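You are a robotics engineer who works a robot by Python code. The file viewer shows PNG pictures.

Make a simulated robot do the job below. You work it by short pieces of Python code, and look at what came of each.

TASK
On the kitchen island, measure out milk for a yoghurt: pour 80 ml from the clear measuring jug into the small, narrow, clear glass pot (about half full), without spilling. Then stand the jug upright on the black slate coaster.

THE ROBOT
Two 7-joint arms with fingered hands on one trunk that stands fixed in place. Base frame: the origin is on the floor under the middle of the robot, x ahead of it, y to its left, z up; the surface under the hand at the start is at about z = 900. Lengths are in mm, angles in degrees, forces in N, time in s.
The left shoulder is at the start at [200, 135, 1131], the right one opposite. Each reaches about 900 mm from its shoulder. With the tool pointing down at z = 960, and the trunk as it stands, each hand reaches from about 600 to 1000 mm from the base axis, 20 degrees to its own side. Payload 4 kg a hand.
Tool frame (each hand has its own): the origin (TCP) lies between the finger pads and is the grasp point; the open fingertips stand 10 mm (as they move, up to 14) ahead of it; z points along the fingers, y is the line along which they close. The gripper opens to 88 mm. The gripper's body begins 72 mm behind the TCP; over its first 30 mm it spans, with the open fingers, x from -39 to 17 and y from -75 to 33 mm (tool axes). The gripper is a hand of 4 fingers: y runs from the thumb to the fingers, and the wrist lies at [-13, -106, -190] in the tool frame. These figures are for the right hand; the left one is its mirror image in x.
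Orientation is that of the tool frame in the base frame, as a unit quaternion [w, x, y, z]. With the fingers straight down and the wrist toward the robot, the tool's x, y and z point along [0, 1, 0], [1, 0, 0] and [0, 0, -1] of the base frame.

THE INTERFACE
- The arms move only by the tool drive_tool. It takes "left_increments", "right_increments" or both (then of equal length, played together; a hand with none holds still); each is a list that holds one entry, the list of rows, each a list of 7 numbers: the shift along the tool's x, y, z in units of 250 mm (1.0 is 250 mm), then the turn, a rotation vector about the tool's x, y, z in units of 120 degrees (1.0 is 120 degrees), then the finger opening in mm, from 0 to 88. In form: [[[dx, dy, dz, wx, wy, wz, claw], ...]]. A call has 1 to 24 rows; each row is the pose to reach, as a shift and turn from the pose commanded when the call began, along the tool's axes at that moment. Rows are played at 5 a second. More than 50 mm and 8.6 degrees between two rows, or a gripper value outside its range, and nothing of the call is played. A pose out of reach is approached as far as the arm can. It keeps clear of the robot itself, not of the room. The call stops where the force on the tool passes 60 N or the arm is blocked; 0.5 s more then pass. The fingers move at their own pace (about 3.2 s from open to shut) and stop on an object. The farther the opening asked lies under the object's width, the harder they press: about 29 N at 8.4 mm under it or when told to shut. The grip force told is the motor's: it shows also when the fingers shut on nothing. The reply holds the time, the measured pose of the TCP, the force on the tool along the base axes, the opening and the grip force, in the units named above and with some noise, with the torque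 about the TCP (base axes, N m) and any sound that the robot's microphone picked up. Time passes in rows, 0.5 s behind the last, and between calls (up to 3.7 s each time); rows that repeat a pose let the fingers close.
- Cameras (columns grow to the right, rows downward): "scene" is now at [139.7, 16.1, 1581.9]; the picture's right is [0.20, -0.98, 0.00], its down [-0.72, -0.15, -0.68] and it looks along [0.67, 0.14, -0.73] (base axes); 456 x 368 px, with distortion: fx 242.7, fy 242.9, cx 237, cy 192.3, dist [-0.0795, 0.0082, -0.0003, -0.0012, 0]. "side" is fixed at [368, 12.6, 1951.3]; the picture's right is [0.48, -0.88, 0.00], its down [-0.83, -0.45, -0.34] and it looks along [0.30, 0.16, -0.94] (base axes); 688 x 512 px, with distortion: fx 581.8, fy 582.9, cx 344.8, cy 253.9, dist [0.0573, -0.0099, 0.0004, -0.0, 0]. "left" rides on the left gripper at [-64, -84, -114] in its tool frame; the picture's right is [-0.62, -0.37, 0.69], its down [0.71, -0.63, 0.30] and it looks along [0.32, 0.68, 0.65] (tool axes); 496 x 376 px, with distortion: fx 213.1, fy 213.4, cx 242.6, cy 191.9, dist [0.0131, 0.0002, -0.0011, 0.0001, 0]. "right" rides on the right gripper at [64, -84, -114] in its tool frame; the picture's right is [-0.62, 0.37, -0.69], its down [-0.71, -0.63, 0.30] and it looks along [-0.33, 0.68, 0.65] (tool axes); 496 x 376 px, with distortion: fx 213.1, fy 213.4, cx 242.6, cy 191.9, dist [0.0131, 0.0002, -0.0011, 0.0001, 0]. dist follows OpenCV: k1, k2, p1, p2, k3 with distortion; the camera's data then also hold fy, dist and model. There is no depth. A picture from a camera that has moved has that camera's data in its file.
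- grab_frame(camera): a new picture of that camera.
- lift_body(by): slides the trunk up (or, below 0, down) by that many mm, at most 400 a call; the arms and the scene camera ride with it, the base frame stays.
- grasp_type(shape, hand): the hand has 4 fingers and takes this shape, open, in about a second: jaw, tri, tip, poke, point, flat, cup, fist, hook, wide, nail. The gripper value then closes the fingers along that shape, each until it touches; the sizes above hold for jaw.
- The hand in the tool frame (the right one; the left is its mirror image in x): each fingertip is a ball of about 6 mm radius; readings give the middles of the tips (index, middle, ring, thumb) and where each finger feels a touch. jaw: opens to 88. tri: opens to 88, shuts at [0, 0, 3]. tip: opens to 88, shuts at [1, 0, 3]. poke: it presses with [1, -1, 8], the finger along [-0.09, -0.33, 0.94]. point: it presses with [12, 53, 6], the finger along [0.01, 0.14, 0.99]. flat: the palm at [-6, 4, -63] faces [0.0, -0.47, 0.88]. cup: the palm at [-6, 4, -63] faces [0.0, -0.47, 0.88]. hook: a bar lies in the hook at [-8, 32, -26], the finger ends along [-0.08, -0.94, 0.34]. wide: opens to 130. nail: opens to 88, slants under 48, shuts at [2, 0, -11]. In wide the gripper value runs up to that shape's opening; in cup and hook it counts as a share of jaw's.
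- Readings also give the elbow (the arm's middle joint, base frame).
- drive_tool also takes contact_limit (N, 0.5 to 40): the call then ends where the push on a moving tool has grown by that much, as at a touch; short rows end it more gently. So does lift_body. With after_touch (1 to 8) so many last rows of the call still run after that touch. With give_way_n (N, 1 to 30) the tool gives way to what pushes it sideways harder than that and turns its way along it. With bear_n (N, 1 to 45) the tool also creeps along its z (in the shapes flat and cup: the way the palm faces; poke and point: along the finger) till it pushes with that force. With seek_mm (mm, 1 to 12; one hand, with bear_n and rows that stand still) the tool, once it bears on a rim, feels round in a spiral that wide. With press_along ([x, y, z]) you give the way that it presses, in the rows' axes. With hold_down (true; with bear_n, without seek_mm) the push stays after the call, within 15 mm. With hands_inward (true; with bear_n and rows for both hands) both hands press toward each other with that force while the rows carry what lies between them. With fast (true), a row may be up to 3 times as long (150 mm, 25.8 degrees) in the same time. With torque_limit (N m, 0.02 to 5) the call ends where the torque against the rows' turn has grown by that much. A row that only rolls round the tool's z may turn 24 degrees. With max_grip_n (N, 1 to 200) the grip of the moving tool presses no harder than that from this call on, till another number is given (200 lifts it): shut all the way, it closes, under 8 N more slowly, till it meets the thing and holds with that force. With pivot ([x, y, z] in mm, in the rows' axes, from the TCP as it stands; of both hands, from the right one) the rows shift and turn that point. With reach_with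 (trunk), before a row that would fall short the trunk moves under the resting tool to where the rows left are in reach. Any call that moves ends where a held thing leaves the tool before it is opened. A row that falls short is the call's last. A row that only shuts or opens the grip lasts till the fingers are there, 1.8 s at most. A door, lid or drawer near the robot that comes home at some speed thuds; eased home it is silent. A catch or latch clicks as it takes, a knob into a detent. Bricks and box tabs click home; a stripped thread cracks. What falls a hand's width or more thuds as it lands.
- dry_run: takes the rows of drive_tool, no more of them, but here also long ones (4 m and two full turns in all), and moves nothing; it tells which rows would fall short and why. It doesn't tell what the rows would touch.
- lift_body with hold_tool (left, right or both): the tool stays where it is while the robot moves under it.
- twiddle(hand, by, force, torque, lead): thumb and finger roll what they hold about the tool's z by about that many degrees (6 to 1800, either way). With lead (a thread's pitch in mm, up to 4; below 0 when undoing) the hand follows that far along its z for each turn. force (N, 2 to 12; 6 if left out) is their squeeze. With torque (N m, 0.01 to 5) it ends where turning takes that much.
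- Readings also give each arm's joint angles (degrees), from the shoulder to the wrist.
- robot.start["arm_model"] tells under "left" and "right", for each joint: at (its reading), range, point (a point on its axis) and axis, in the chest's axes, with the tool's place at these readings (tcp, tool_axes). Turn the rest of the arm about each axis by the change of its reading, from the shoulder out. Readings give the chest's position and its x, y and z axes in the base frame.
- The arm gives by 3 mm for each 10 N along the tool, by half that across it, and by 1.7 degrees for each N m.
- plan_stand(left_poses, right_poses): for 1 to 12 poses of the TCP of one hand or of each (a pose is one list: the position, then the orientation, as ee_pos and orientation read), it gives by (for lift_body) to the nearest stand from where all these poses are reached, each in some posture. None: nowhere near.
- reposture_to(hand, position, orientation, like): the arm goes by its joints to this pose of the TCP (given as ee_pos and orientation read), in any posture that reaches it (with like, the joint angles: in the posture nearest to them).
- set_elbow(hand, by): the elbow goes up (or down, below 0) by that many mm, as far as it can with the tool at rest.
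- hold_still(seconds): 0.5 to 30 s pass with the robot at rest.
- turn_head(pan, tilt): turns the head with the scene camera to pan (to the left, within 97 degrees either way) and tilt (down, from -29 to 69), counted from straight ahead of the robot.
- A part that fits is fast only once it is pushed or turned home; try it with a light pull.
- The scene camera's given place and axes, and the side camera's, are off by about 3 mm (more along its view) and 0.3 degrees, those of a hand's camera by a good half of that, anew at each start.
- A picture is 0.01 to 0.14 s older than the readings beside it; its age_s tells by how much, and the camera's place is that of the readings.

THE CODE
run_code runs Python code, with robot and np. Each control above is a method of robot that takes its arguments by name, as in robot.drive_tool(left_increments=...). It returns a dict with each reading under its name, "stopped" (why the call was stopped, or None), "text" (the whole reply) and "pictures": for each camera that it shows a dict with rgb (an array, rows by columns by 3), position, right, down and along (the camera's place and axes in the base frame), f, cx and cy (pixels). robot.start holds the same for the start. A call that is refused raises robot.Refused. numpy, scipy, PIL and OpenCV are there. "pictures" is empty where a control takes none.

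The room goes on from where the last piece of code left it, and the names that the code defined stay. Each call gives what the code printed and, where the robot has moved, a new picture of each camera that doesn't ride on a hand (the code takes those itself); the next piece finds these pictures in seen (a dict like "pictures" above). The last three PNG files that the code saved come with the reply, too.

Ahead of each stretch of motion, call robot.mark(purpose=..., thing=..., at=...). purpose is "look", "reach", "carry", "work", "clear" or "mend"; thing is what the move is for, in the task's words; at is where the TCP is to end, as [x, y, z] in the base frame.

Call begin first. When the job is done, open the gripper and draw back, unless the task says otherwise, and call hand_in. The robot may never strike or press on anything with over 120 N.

Request:
begin()

```text
The code runs in /workdir/runs/start0.
t: 0.0
left_ee_pos: [496.3, 400.7, 1184.3]
left_orientation: [-0.001, 0.707, 0.707, -0.001]
left_ft_force: [-0.4, -0.4, 0.5]
left_ft_torque: [0.02, 0.0, -0.01]
left_finger_gap: 87.5
left_finger_force: 0.0
left_shape: jaw
left_fingertips: [[-5.6, 50.0, 2.5], [9.3, 50.0, 2.9], [23.2, 49.4, 0.1], [0.3, -49.7, 0.9]]
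left_joint angles: [51.5, 0.1, -4.4, 117.9, 42.3, 47.7, -81.2]
left_elbow: [220.5, 166.2, 1492.4]
right_ee_pos: [522.1, -79.2, 1201.3]
right_orientation: [0.0, 0.707, 0.708, -0.001]
right_ft_force: [0.7, 0.0, 0.1]
right_ft_torque: [0.01, 0.02, 0.02]
right_finger_gap: 87.8
right_finger_force: 0.2
right_shape: jaw
right_fingertips: [[4.4, 50.0, 1.8], [-9.2, 50.2, 2.6], [-22.9, 49.7, 0.1], [0.0, -49.3, 1.8]]
right_joint angles: [-3.1, -20.3, 6.1, 133.0, -7.0, 30.8, 14.4]
right_elbow: [109.6, -140.0, 1483.9]
trunk travel left (down, up): [-586.0, 184.0]
chest position: [201.3, 0.4, 1131.4]
chest axes: [[1.0, -0.0004, -0.001], [0.0004, 1.0, -0.0002], [0.001, 0.0002, 1.0]]
head pan, tilt: [11.5, 46.9]
at 0 s; pictures: scene, side
```

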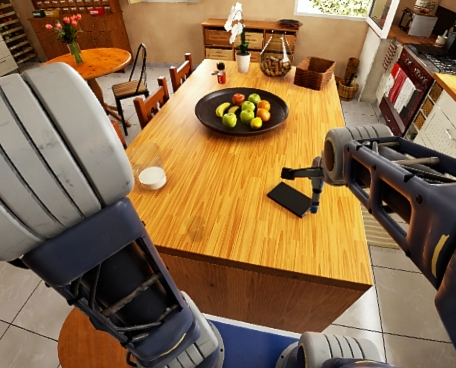

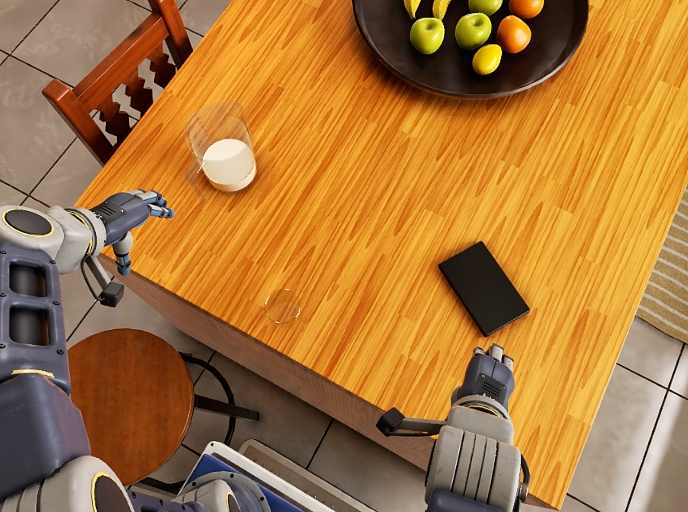

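```python
import cv2
from PIL import Image
print(robot.start.keys())
print(robot.start['arm_model'])
P=robot.start['pictures']
for k in P: print(k,{a:b for a,b in P[k].items() if a!='rgb'})
def crop(p,x0,y0,x1,y1,s,name):
    im=p['rgb'] if isinstance(p,dict) else p
    c=cv2.resize(im[y0:y1,x0:x1],None,fx=s,fy=s,interpolation=cv2.INTER_CUBIC)
    Image.fromarray(c).save(name)
crop(P['side'],165,85,285,215,7,'a.png')
crop(P['side'],245,270,325,345,10,'b.png')
crop(P['scene'],110,125,230,260,7,'c.png')
```

```text
dict_keys(['stopped', 'text', 't', 'left_ee_pos', 'left_orientation', 'left_ft_force', 'left_ft_torque', 'left_finger_gap', 'left_finger_force', 'left_shape', 'left_fingertips', 'left_joint angles', 'left_elbow', 'right_ee_pos', 'right_orientation', 'right_ft_force', 'right_ft_torque', 'right_finger_gap', 'right_finger_force', 'right_shape', 'right_fingertips', 'right_joint angles', 'right_elbow', 'trunk travel left (down, up)', 'chest position', 'chest axes', 'head pan, tilt', 'pictures', 'arm_model'])
{'left': {'at': [51.46, 0.06, -4.38, 117.95, 42.35, 47.69, -81.2], 'range': [[-124.0, 124.0], [-84.0, 118.0], [-147.0, 147.0], [2.0, 147.0], [-164.0, 164.0], [-115.0, 115.0], [-172.0, 172.0]], 'point': [[-1.0, 134.8, -149.5], [-1.1, 134.8, 0.5], [-1.1, 134.9, 108.6], [19.6, 165.6, 360.9], [80.0, 254.7, 345.6], [187.9, 413.5, 243.7], [230.1, 413.5, 187.8]], 'axis': [[-0.001, -0.0002, 1.0], [-0.7821, 0.6231, -0.0006], [0.0003, -0.0006, -1.0], [-0.8274, 0.5615, -0.0006], [-0.4962, -0.7307, 0.469], [-0.7886, 0.1534, -0.5954], [-0.6025, 0.0002, 0.7981]], 'slides': [False, False, False, False, False, False, False], 'tcp': [294.0, 400.9, 54.0], 'tool_axes': [[0.0004, 1.0, 0.0001], [1.0, -0.0004, 0.0009], [0.0009, 0.0001, -1.0]]}, 'right': {'at': [-3.09, -20.31, 6.07, 133.0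, -7.04, 30.82, 14.37], 'range': [[-124.0, 124.0], [-84.0, 118.0], [-147.0, 147.0], [2.0, 147.0], [-164.0, 164.0], [-115.0, 115.0], [-172.0, 172.0]], 'point': [[-1.0, -135.2, -149.6], [-1.1, -135.2, 0.4], [-38.7, -137.3, 101.8], [-92.1, -136.3, 351.1], [15.3, -119.9, 345.7], [213.9, -92.3, 261.8], [256.0, -92.3, 205.9]], 'axis': [[0.001, 0.0002, -1.0], [-0.0539, 0.9985, 0.0001], [-0.3475, -0.0189, 0.9375], [-0.1526, 0.9876, -0.0367], [0.9136, 0.1268, -0.3863], [-0.1977, 0.9688, -0.1494], [0.6026, -0.0001, -0.7981]], 'slides': [False, False, False, False, False, False, False], 'tcp': [319.9, -79.7, 72.1], 'tool_axes': [[0.0004, 1.0, 0.0002], [1.0, -0.0004, 0.0009], [0.0009, 0.0002, -1.0]]}}
scene {'position': array([ 139.7,   16.1, 1581.9]), 'right': array([ 0.1992, -0.98  ,  0.    ]), 'down': array([-0.7161, -0.1455, -0.6827]), 'along': array([ 0.669 ,  0.136 , -0.7307]), 'f': 242.7, 'cx': 237.0, 'cy': 192.3, 'fy': 242.9, 'dist': array([-0.0795,  0.0082, -0.0003, -0.0012,  0.    ]), 'model': 'radial', 'age_s': 0.041}
right {'position': array([ 437.7,  -13.8, 1316. ]), 'right': array([ 0.3693, -0.6187,  0.6934]), 'down': array([-0.6294, -0.7155, -0.3032]), 'along': array([ 0.6837, -0.3245, -0.6537]), 'f': 213.1, 'cx': 242.6, 'cy': 191.9, 'fy': 213.4, 'dist': array([ 0.0131,  0.0002, -0.0011,  0.0001,  0.    ]), 'model': 'radial', 'age_s': 0.054}
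left {'position': array([ 413.7,  338. , 1295.1]), 'right': array([-0.3698, -0.6206, -0.6914]), 'down': array([-0.6305,  0.7142, -0.3039]), 'along': array([ 0.6824,  0.3235, -0.6555]), 'f': 213.1, 'cx': 242.6, 'cy': 191.9, 'fy': 213.4, 'dist': array([ 0.0131,  0.0002, -0.0011,  0.0001,  0.    ]), 'model': 'radial', 'age_s': 0.031}
side {'position': array([ 368. ,   12.6, 1951.3]), 'right': array([ 0.48  , -0.8773,  0.    ]), 'down': array([-0.8253, -0.4516, -0.3391]), 'along': array([ 0.2975,  0.1628, -0.9408]), 'f': 581.8, 'cx': 344.8, 'cy': 253.9, 'fy': 582.9, 'dist': array([ 0.0573, -0.0099,  0.0004, -0.    ,  0.    ]), 'model': 'radial', 'age_s': 0.033}
at 0 s; pictures: a.png, b.png, c.png
```

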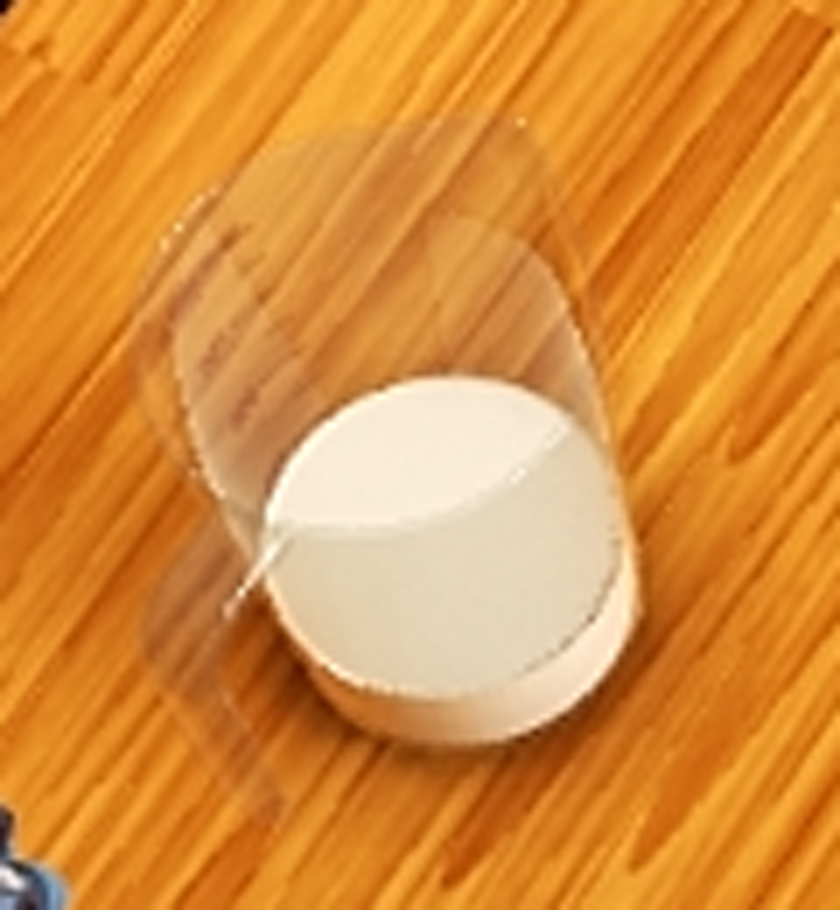

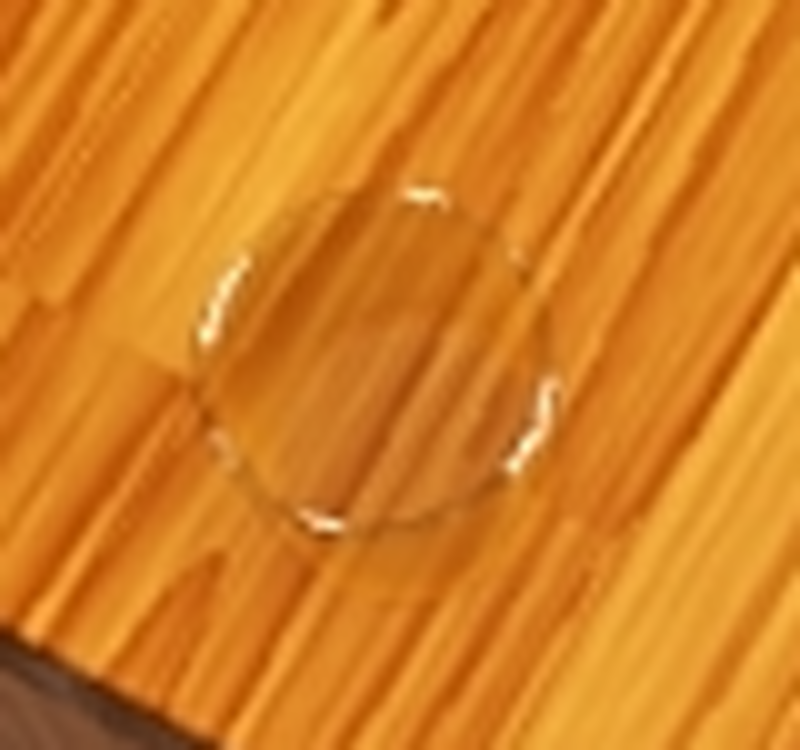

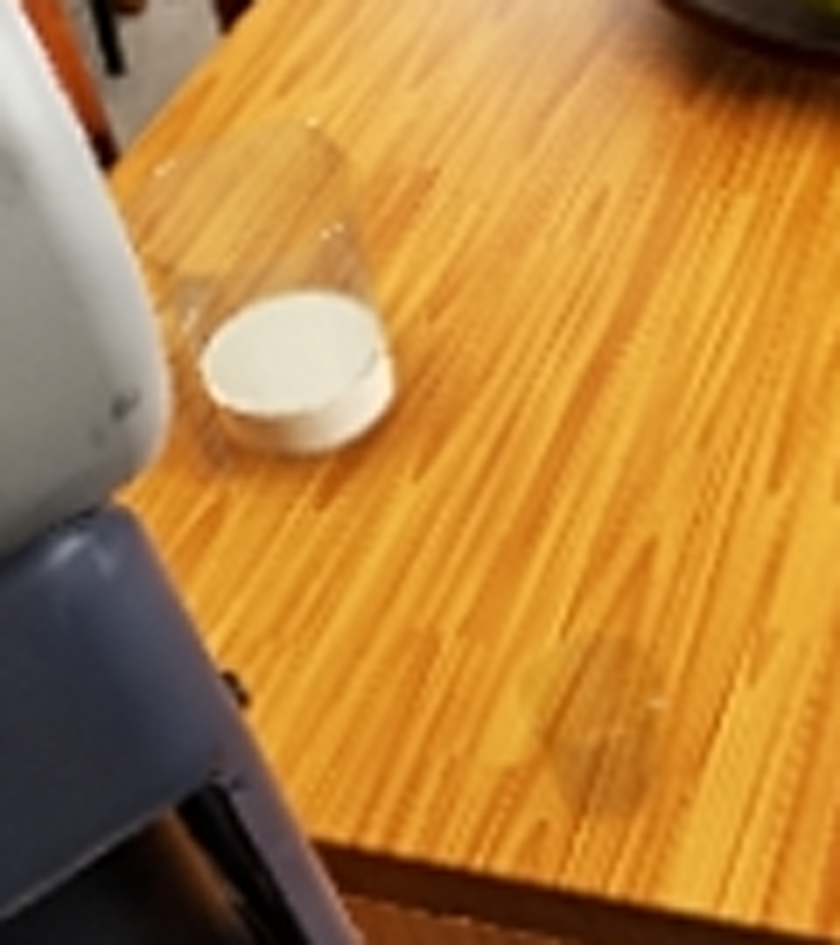

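```python
def avg(cam,n=8):
    fr=[robot.grab_frame(camera=cam) for i in range(n)]
    p=dict(fr[-1]['pictures'][cam])
    p['rgb']=np.clip(np.mean([f['pictures'][cam]['rgb'].astype(float) for f in fr],0)+.5,0,255).astype(np.uint8)
    p['t']=fr[-1].get('t')
    return p
r=robot.grab_frame(camera='left'); print(r['text'], r.keys())
crop(P['left'],0,0,496,376,2,'a.png')
crop(P['right'],0,0,496,376,2,'b.png')
```

```text
taken dict_keys(['stopped', 'text', 'taken', 'pictures'])
at 0 s; pictures: a.png, b.png
```

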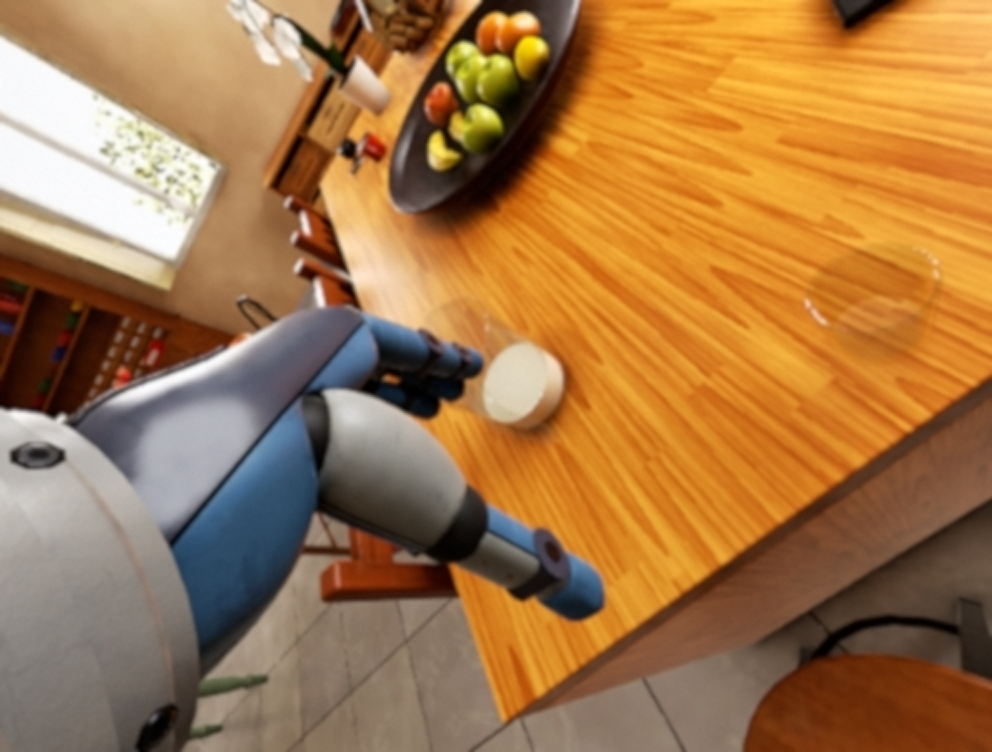

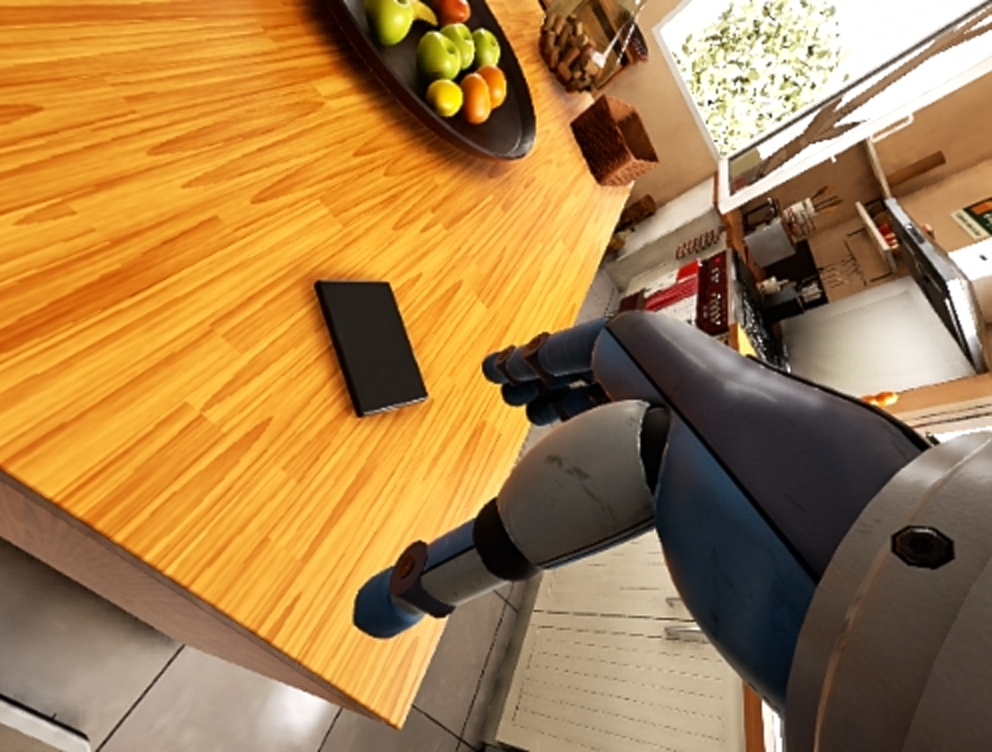

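```python
from scipy.spatial.transform import Rotation as Rot
from scipy.optimize import least_squares
def KM(p): return np.array([[p['f'],0,p['cx']],[0,p.get('fy',p['f']),p['cy']],[0,0,1.]])
def RM(p): return np.array([p['right'],p['down'],p['along']],float)
def proj(p,X):
    X=np.atleast_2d(np.array(X,float)); c=(X-p['position'])@RM(p).T
    x=c[:,0]/c[:,2]; y=c[:,1]/c[:,2]; k1,k2,p1,p2,k3=p['dist']; r2=x*x+y*y
    g=1+k1*r2+k2*r2*r2
    xd=x*g+2*p1*x*y+p2*(r2+2*x*x); yd=y*g+p1*(r2+2*y*y)+2*p2*x*y
    return np.c_[xd*p['f']+p['cx'],yd*p['fy']+p['cy']]
def ray(p,uv):
    n=cv2.undistortPointsIter(np.array(uv,float).reshape(-1,1,2),KM(p),np.array(p['dist']),None,None,(3,50,1e-9)).reshape(-1,2)
    d=np.c_[n,np.ones(len(n))]@RM(p); d/=np.linalg.norm(d,axis=1)[:,None]
    return d
def onz(p,uv,z):
    d=ray(p,uv); return p['position']+d*((z-p['position'][2])/d[:,2])[:,None]
def tri(obs):
    A=np.zeros((3,3));b=np.zeros(3)
    for p,uv in obs:
        d=ray(p,uv)[0]; M=np.eye(3)-np.outer(d,d); A+=M;b+=M@p['position']
    X=np.linalg.solve(A,b)
    return X.round(1),[ (proj(p,X)[0]-uv).round(1) for p,uv in obs]
def unc(uv,x0,y0,s): return (np.array(uv,float)+.5)/s-.5+[x0,y0]
A0={c:avg(c,12) for c in ['side','scene','left','right']}
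print([np.abs(A0[c]['rgb'].astype(int)-P[c]['rgb']).mean() for c in A0])
crop(A0['side'],425,230,545,350,7,'a.png')
crop(A0['right'],145,125,230,220,9,'b.png')
crop(A0['scene'],255,170,325,230,10,'c.png')
```

```text
[np.float64(0.5880637945130814), np.float64(0.5887383199847445), np.float64(4.322291094715168), np.float64(7.463010824182109)]
at 0 s; pictures: a.png, b.png, c.png
```

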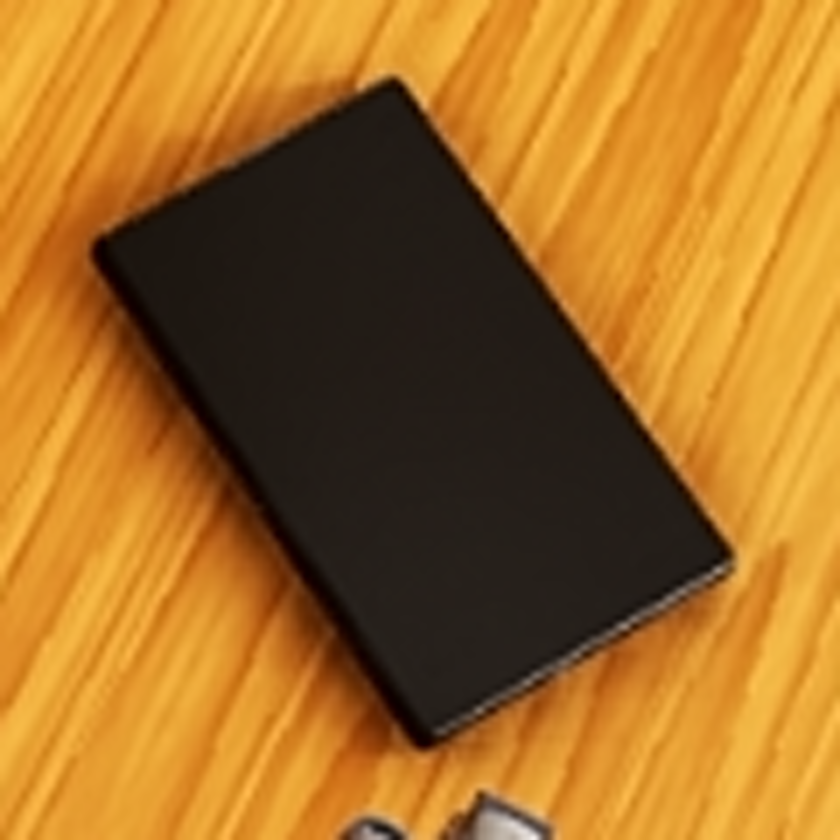

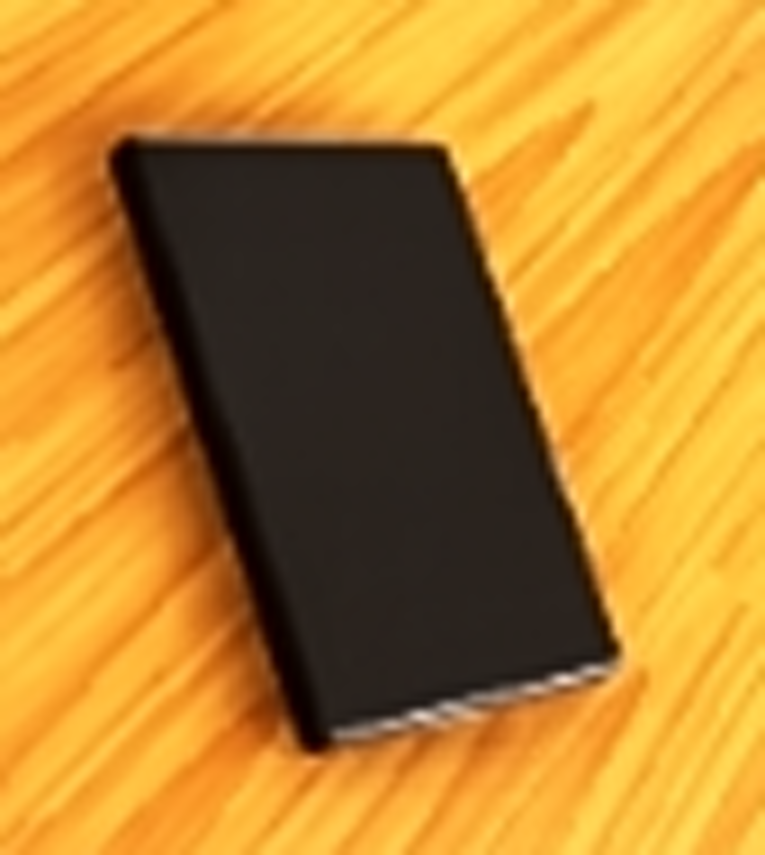

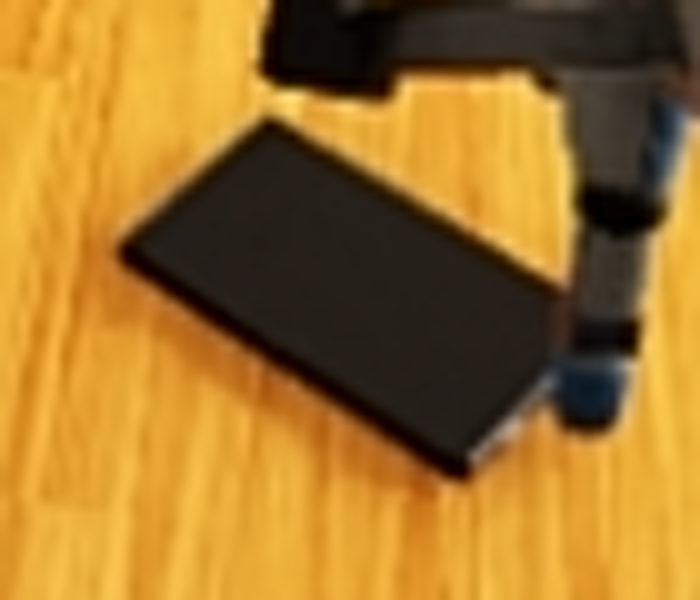

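```python
S,C,L,Rr=A0['side'],A0['scene'],A0['left'],A0['right']
for k in A0: print(k,A0[k]['position'],A0[k]['along'])
for s,r_,c in [((397,72),(445,143),(270,116)),((98,238),(133,135),(122,243)),((428,738),(330,735),(467,460)),((736,555),(622,658),None)]:
    o=[(S,unc(s,425,230,7)),(Rr,unc(r_,145,125,9))]
    if c: o.append((C,unc(c,255,170,10)))
    print(tri(o))
print('corner',tri([(S,(561,510)),(Rr,(200.5,364)),(C,(373,285))]))
def enh(p,x0,y0,x1,y1,s,name,ch=None):
    im=p['rgb'][y0:y1,x0:x1].astype(float)
    if ch=='b':
        v=im[...,2]-0.35*im[...,1]; lo,hi=np.percentile(v,[1,88]); im=np.repeat(((v-lo)/(hi-lo))[...,None],3,2)
    else:
        lo=np.percentile(im,1,axis=(0,1));hi=np.percentile(im,99,axis=(0,1)); im=(im-lo)/(hi-lo)
    c=cv2.resize(np.clip(im*255,0,255).astype(np.uint8),None,fx=s,fy=s,interpolation=cv2.INTER_CUBIC)
    Image.fromarray(c).save(name)
enh(L,390,105,485,195,9,'a.png')
enh(C,175,205,215,250,18,'b.png')
enh(L,200,135,295,230,9,'c.png')
```

```text
side [ 368.    12.6 1951.3] [ 0.2975  0.1628 -0.9408]
scene [ 139.7   16.1 1581.9] [ 0.669   0.136  -0.7307]
left [ 413.7  338.  1295.1] [ 0.6824  0.3235 -0.6555]
right [ 437.7  -13.8 1316. ] [ 0.6837 -0.3245 -0.6537]
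(array([845.8, -20.9, 914.1]), [array([-0.8, -0.4]), array([0.1, 0.4]), array([ 0.2, -0.1])])
(array([762.3,  28.8, 917.9]), [array([-0.4, -0.2]), array([-0. ,  0.1]), array([ 0.2, -0. ])])
(array([ 679.1, -101.2,  923.2]), [array([-1.1, -0.5]), array([ 0.2, -0.2]), array([0.6, 0.2])])
(array([ 765.2, -153.2,  913.8]), [array([-0.5, -0.6]), array([0.2, 0.5])])
corner (array([ 480.9, -325.1,  899.7]), [array([-1.9, -1.2]), array([-0.6, -0.5]), array([1.6, 0.2])])
at 0 s; pictures: a.png, b.png, c.png
```

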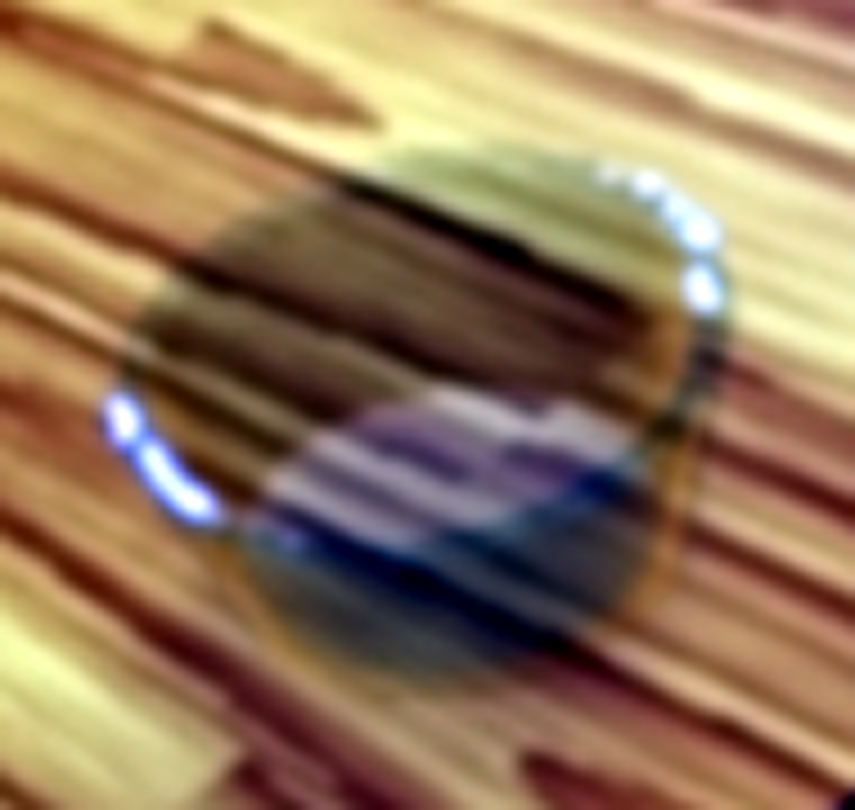

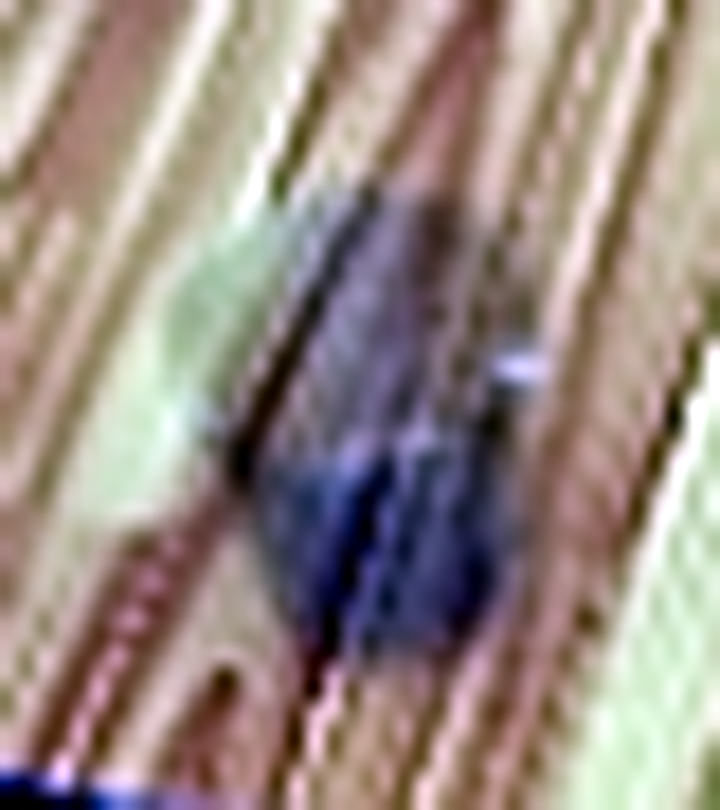

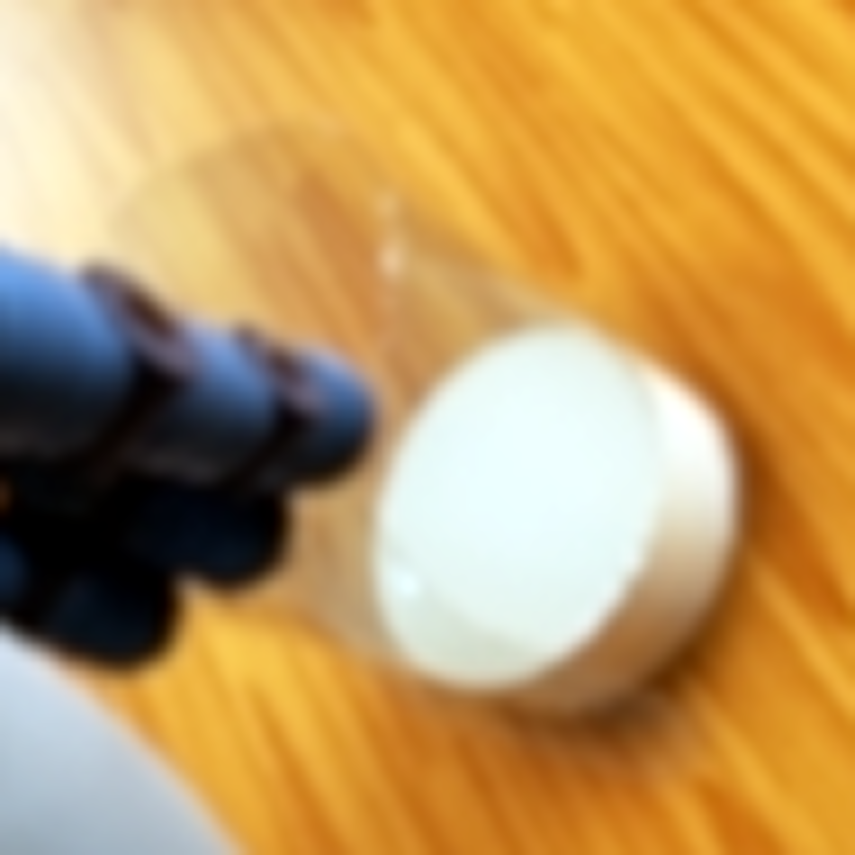

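```python
def rect(p,x0,x1,y0,y1,z=900,res=1.0):
    xs=np.arange(x1,x0,-res); ys=np.arange(y1,y0,-res)
    Y,X=np.meshgrid(ys,xs); W=np.c_[X.ravel(),Y.ravel(),np.full(X.size,z)]
    uv=proj(p,W).astype(np.float32)
    dep=(W-p['position'])@p['along']; uv[dep<20]=-10
    return cv2.remap(p['rgb'],uv[:,0].reshape(X.shape),uv[:,1].reshape(X.shape),cv2.INTER_CUBIC)
ims=[rect(p,450,1000,-350,600) for p in (S,C,L,Rr)]
Image.fromarray(np.vstack([np.hstack(ims[:2]),np.hstack(ims[2:])])).save('a.png')
def circ(c,r,n=180):
    t=np.linspace(0,2*np.pi,n,endpoint=False); return np.c_[c[0]+r*np.cos(t),c[1]+r*np.sin(t),np.full(n,c[2])]
def fitcirc(obs,x0,z=None):
    def f(x):
        zz=x[2] if z is None else z
        out=[]
        for p,uv in obs:
            W=onz(p,uv,zz); out+=list(np.hypot(W[:,0]-x[0],W[:,1]-x[1])-x[3])
        return out
    s=least_squares(f,x0); return s.x.round(1),np.round(s.fun,1)
rimS=unc([(425,193),(520,255),(550,390),(515,465),(325,524),(220,445),(207,330),(243,262)],245,270,10)
rimL=unc([(122,415),(160,475),(200,508),(705,290),(700,230),(645,183),(500,148),(340,185),(170,275),(665,420),(520,515)],390,105,9)
rimC=unc([(165,320),(230,230),(380,185),(490,230),(535,310),(520,370),(420,445),(200,420)],175,205,18)
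print(fitcirc([(S,rimS),(L,rimL),(C,rimC)],[550,220,970,28]))
print(fitcirc([(S,rimS),(L,rimL)],[550,220,970,28]))
print(fitcirc([(S,rimS),(C,rimC)],[550,220,970,28]))
botL=unc([(245,540),(300,450),(450,390),(600,415),(655,500),(620,600),(450,685),(320,650)],390,105,9)
for z in (900,905,910): print(fitcirc([(L,botL)],[550,220,900,22],z))
```

```text
(array([545.6, 233.6, 972.8,  30.2]), array([-3.1, -1.5,  1.6,  3.3,  3.5,  2. , -0.9, -3. ,  1.6,  0.3, -0.1,
       -2.7, -0.8, -0.6, -0.1, -1.3,  2. , -2.2, -2. ,  2.3,  1.3,  0.3,
       -0.3,  1.1,  0.8, -1.9,  0.4]))
(array([546. , 233.1, 970.5,  30.2]), array([-2.8, -1.9,  0.8,  2.4,  3.3,  2.6,  0.1, -1.9,  2.1,  0.5, -0. ,
       -2.6, -0.6, -0.1,  0.6, -0.5,  2.7, -2.4, -2.3]))
(array([540.9, 230.4, 981.1,  30.1]), array([ 0.2,  0.5,  0.9,  1.2, -0.2, -0.4, -1.1, -1.6,  2.4,  0.8, -0.8,
       -1.5,  0.2,  0.3, -1.8,  0.9]))
(array([549.7, 232.3, 900. ,  25. ]), array([-0.3, -0. ,  0.5,  0.5, -0.8, -0.5,  1.6, -0.8]))
(array([ 547.9,  233.6, -177.6,   24.7]), array([-0.3, -0. ,  0.4,  0.5, -0.8, -0.5,  1.6, -0.8]))
(array([546.2, 235. , 899.9,  24.4]), array([-0.3, -0. ,  0.4,  0.4, -0.8, -0.5,  1.6, -0.8]))
at 0 s; pictures: a.png
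```

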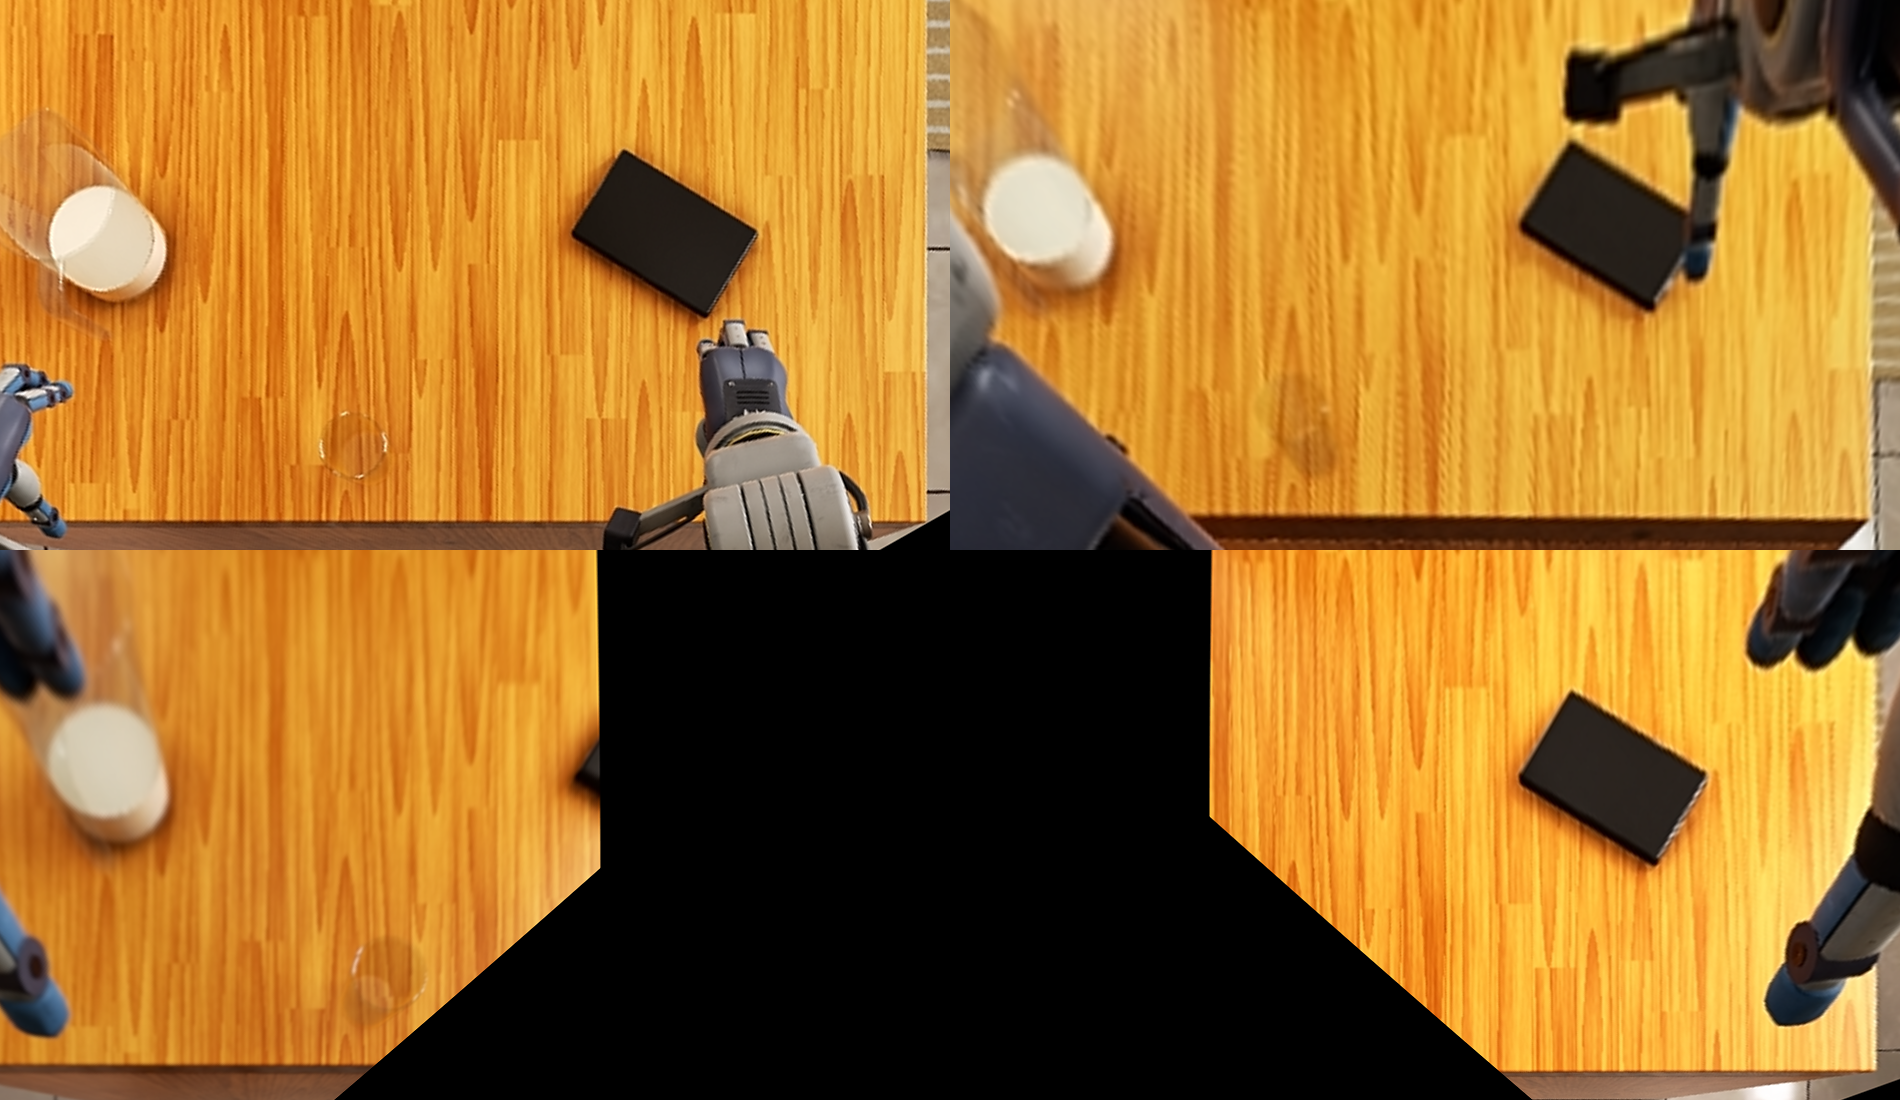

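```python
from scipy import ndimage as ndi
def adj(p,x):
    # x: 3 shift (camera axes, mm), 3 rotvec (camera axes, deg)
    q=dict(p); R0=RM(p); U,_,Vt=np.linalg.svd(R0); R0=U@Vt
    q['position']=np.array(p['position'])+np.array(x[:3])@R0
    R1=Rot.from_rotvec(np.radians(x[3:6])).as_matrix()@R0
    q['right'],q['down'],q['along']=R1
    return q
def hp(im,s1=1.5,s2=10):
    g=np.log(im[...,1].astype(np.float32)+15); return cv2.GaussianBlur(g,(0,0),s1)-cv2.GaussianBlur(g,(0,0),s2)
def woodmask(im):
    r,g,b=[im[...,i].astype(float) for i in range(3)]
    return (r>150)&(b<0.62*r)&(g>0.35*r)
def matches(pa,pb,box=(490,1000,-310,560),z=900,excl=[],w=32,sr=16,thr=0.7,step=25):
    ia,ib=rect(pa,*box,z),rect(pb,*box,z); ma,mb=woodmask(ia),woodmask(ib); ha,hb=hp(ia),hp(ib)
    out=[]
    for i in range(w+sr,ia.shape[0]-w-sr,step):
        for j in range(w+sr,ia.shape[1]-w-sr,step):
            X=box[1]-i;Y=box[3]-j
            if any(np.hypot(X-e[0],Y-e[1])<e[2] for e in excl): continue
            if ma[i-w-8:i+w+8,j-w-8:j+w+8].mean()<.999 or mb[i-w-sr:i+w+sr,j-w-sr:j+w+sr].mean()<.999: continue
            m=cv2.matchTemplate(hb[i-w-sr:i+w+sr+1,j-w-sr:j+w+sr+1],ha[i-w:i+w+1,j-w:j+w+1],cv2.TM_CCOEFF_NORMED)
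            a,b=np.unravel_index(m.argmax(),m.shape)
            if m[a,b]<thr or min(a,b)<2 or max(a,b)>2*sr-2: continue
            g=np.array([m[a+1,b]-m[a-1,b],m[a,b+1]-m[a,b-1]])/2
            H=np.array([[m[a+1,b]+m[a-1,b]-2*m[a,b],0],[0,m[a,b+1]+m[a,b-1]-2*m[a,b]]]);H[0,1]=H[1,0]=(m[a+1,b+1]+m[a-1,b-1]-m[a+1,b-1]-m[a-1,b+1])/4
            if H[0,0]>=0 or np.linalg.det(H)<=0: continue
            d=np.array([a-sr,b-sr])-np.linalg.solve(H,g)
            sig=np.sqrt((1.02-m[a,b])/-np.diag(H))*0.25+0.2
            out.append((proj(pa,[X,Y,z])[0],proj(pb,[X-d[0],Y-d[1],z])[0],sig,(X,Y),-d))
    return out
ex=[(780,520,140),(570,230,70),(880,520,90)]
cams={'side':S,'scene':C,'left':L,'right':Rr}
M={k:matches(S,cams[k],excl=ex) for k in ['scene','left','right']}
for k in M: print(k,len(M[k]),np.median([m[4] for m in M[k]],0),np.median([m[2] for m in M[k]],0))
names=['side','scene','left','right']
pri={'side':[2.5,2.5,4,.25,.25,.25],'scene':[2.5,2.5,4,.25,.25,.25],'left':[1.5,1.5,2.5,.18,.18,.18],'right':[1.5,1.5,2.5,.18,.18,.18]}
def f(x):
    cs={n:adj(cams[n],x[6*i:6*i+6]) for i,n in enumerate(names)}; z=x[24]; out=[]
    for k in M:
        a=onz(cs['side'],np.array([m[0] for m in M[k]]),z); b=onz(cs[k],np.array([m[1] for m in M[k]]),z)
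        e=((a-b)[:,:2]/np.array([m[2] for m in M[k]])).ravel(); out.append(np.sign(e)*np.sqrt(2*(np.sqrt(1+e*e)-1))*0.6)
    out.append(x[:24]/np.concatenate([pri[n] for n in names])); out.append([(z-900)/4])
    return np.concatenate(out)
s=least_squares(f,np.r_[np.zeros(24)+1e-2,900],diff_step=None)
print(s.x[:24].reshape(4,6).round(2),s.x[24],np.std(s.fun))
cov=np.linalg.inv(s.jac.T@s.jac); print(np.sqrt(np.diag(cov)).round(2))
CAL={n:s.x[6*i:6*i+6] for i,n in enumerate(names)}; ZT=s.x[24]
S1,C1,L1,R1=[adj(cams[n],CAL[n]) for n in names]
print(fitcirc([(S1,rimS),(L1,rimL),(C1,rimC)],[550,220,970,28]))
for z in (900,905,910): print(fitcirc([(L1,botL)],[550,220,900,22],z))
for s_,r_,c in [((397,72),(445,143),(270,116)),((98,238),(133,135),(122,243)),((428,738),(330,735),(467,460)),((736,555),(622,658),None)]:
    o=[(S1,unc(s_,425,230,7)),(R1,unc(r_,145,125,9))]
    if c: o.append((C1,unc(c,255,170,10)))
    print(tri(o))
```

```text
scene 249 [5.73277464 3.3434969 ] [2.05861011 0.42176264]
left 206 [ 6.45355731 -0.08450718] [1.70256571 0.37905182]
right 163 [2.28425831 2.76952561] [1.09366172 0.3230483 ]
[[ 0.57 -0.26  2.36 -0.08 -0.07  0.01]
 [ 0.49  0.75 -2.57  0.09 -0.17  0.29]
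 [ 0.37  0.86 -3.44  0.09 -0.16 -0.  ]
 [ 0.25 -1.24  3.16  0.25 -0.07 -0.03]] 900.7418255628079 0.19036304897346992
[1.81 1.81 2.51 0.11 0.11 0.1  1.27 1.33 1.81 0.08 0.09 0.09 1.14 1.18
 1.57 0.08 0.09 0.09 1.1  1.09 1.48 0.08 0.08 0.08 2.24]
(array([545.7, 231.4, 969. ,  30.4]), array([ 0.4,  0.2,  0.2,  0.4, -0.4,  0. , -0.4, -0.8,  0.3, -0.5, -0.5,
       -0.8,  0.7,  0.5, -0.1, -2.4,  0.3, -0.1, -0.3,  1.9,  0.6, -0.3,
       -0.5,  1.2,  1.1, -1.5,  0.5]))
(array([546. , 230.7, 900. ,  25.1]), array([-0.3, -0. ,  0.5,  0.5, -0.8, -0.5,  1.6, -0.8]))
(array([544.3, 232.1, 874.8,  24.8]), array([-0.3, -0. ,  0.4,  0.5, -0.8, -0.5,  1.6, -0.8]))
(array([542.6, 233.4, 899. ,  24.4]), array([-0.3, -0. ,  0.4,  0.5, -0.8, -0.5,  1.6, -0.8]))
(array([850.5, -23.4, 909.1]), [array([0.1, 0. ]), array([-0.1,  0.4]), array([-0.2, -0.2])])
(array([767.2,  26.7, 911.9]), [array([0.4, 0.1]), array([-0.2,  0.4]), array([-0.2, -0.3])])
(array([ 683.2, -104.3,  917.6]), [array([-0. ,  0.1]), array([ 0.2, -0.1]), array([-0. ,  0.1])])
(array([ 768.3, -155. ,  911. ]), [array([-0.1, -0.1]), array([0. , 0.1])])
at 0 s; pictures: none, as the robot has not moved
```

```python
def chan(p,x0,y0,x1,y1,s,name,sc=25):
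    im=p['rgb'].astype(float)
    big=im[max(0,y0-20):y1+20,max(0,x0-20):x1+20].reshape(-1,3)
    m=(big[:,0]>170)&(big[:,2]<0.45*big[:,0])
    B=big[m]
    for it in range(4):
        Aa=np.c_[np.ones(len(B)),B[:,1],B[:,1]**2,B[:,2]]; co=np.linalg.lstsq(Aa,B[:,0],rcond=None)[0]
        e=B[:,0]-Aa@co; B=B[np.abs(e)<2*e.std()]
    c=im[y0:y1,x0:x1]; e=c[...,0]-(co[0]+co[1]*c[...,1]+co[2]*c[...,1]**2+co[3]*c[...,2])
    v=np.clip(200+e*200/sc,0,255).astype(np.uint8)
    Image.fromarray(cv2.resize(v,None,fx=s,fy=s,interpolation=cv2.INTER_CUBIC)).save(name)
chan(S,175,95,265,210,9,'a.png',35)
chan(C,122,135,172,200,15,'b.png',35)
crop(S,175,95,265,210,9,'c.png')
```

```text
at 0 s; pictures: a.png, b.png, c.png
```

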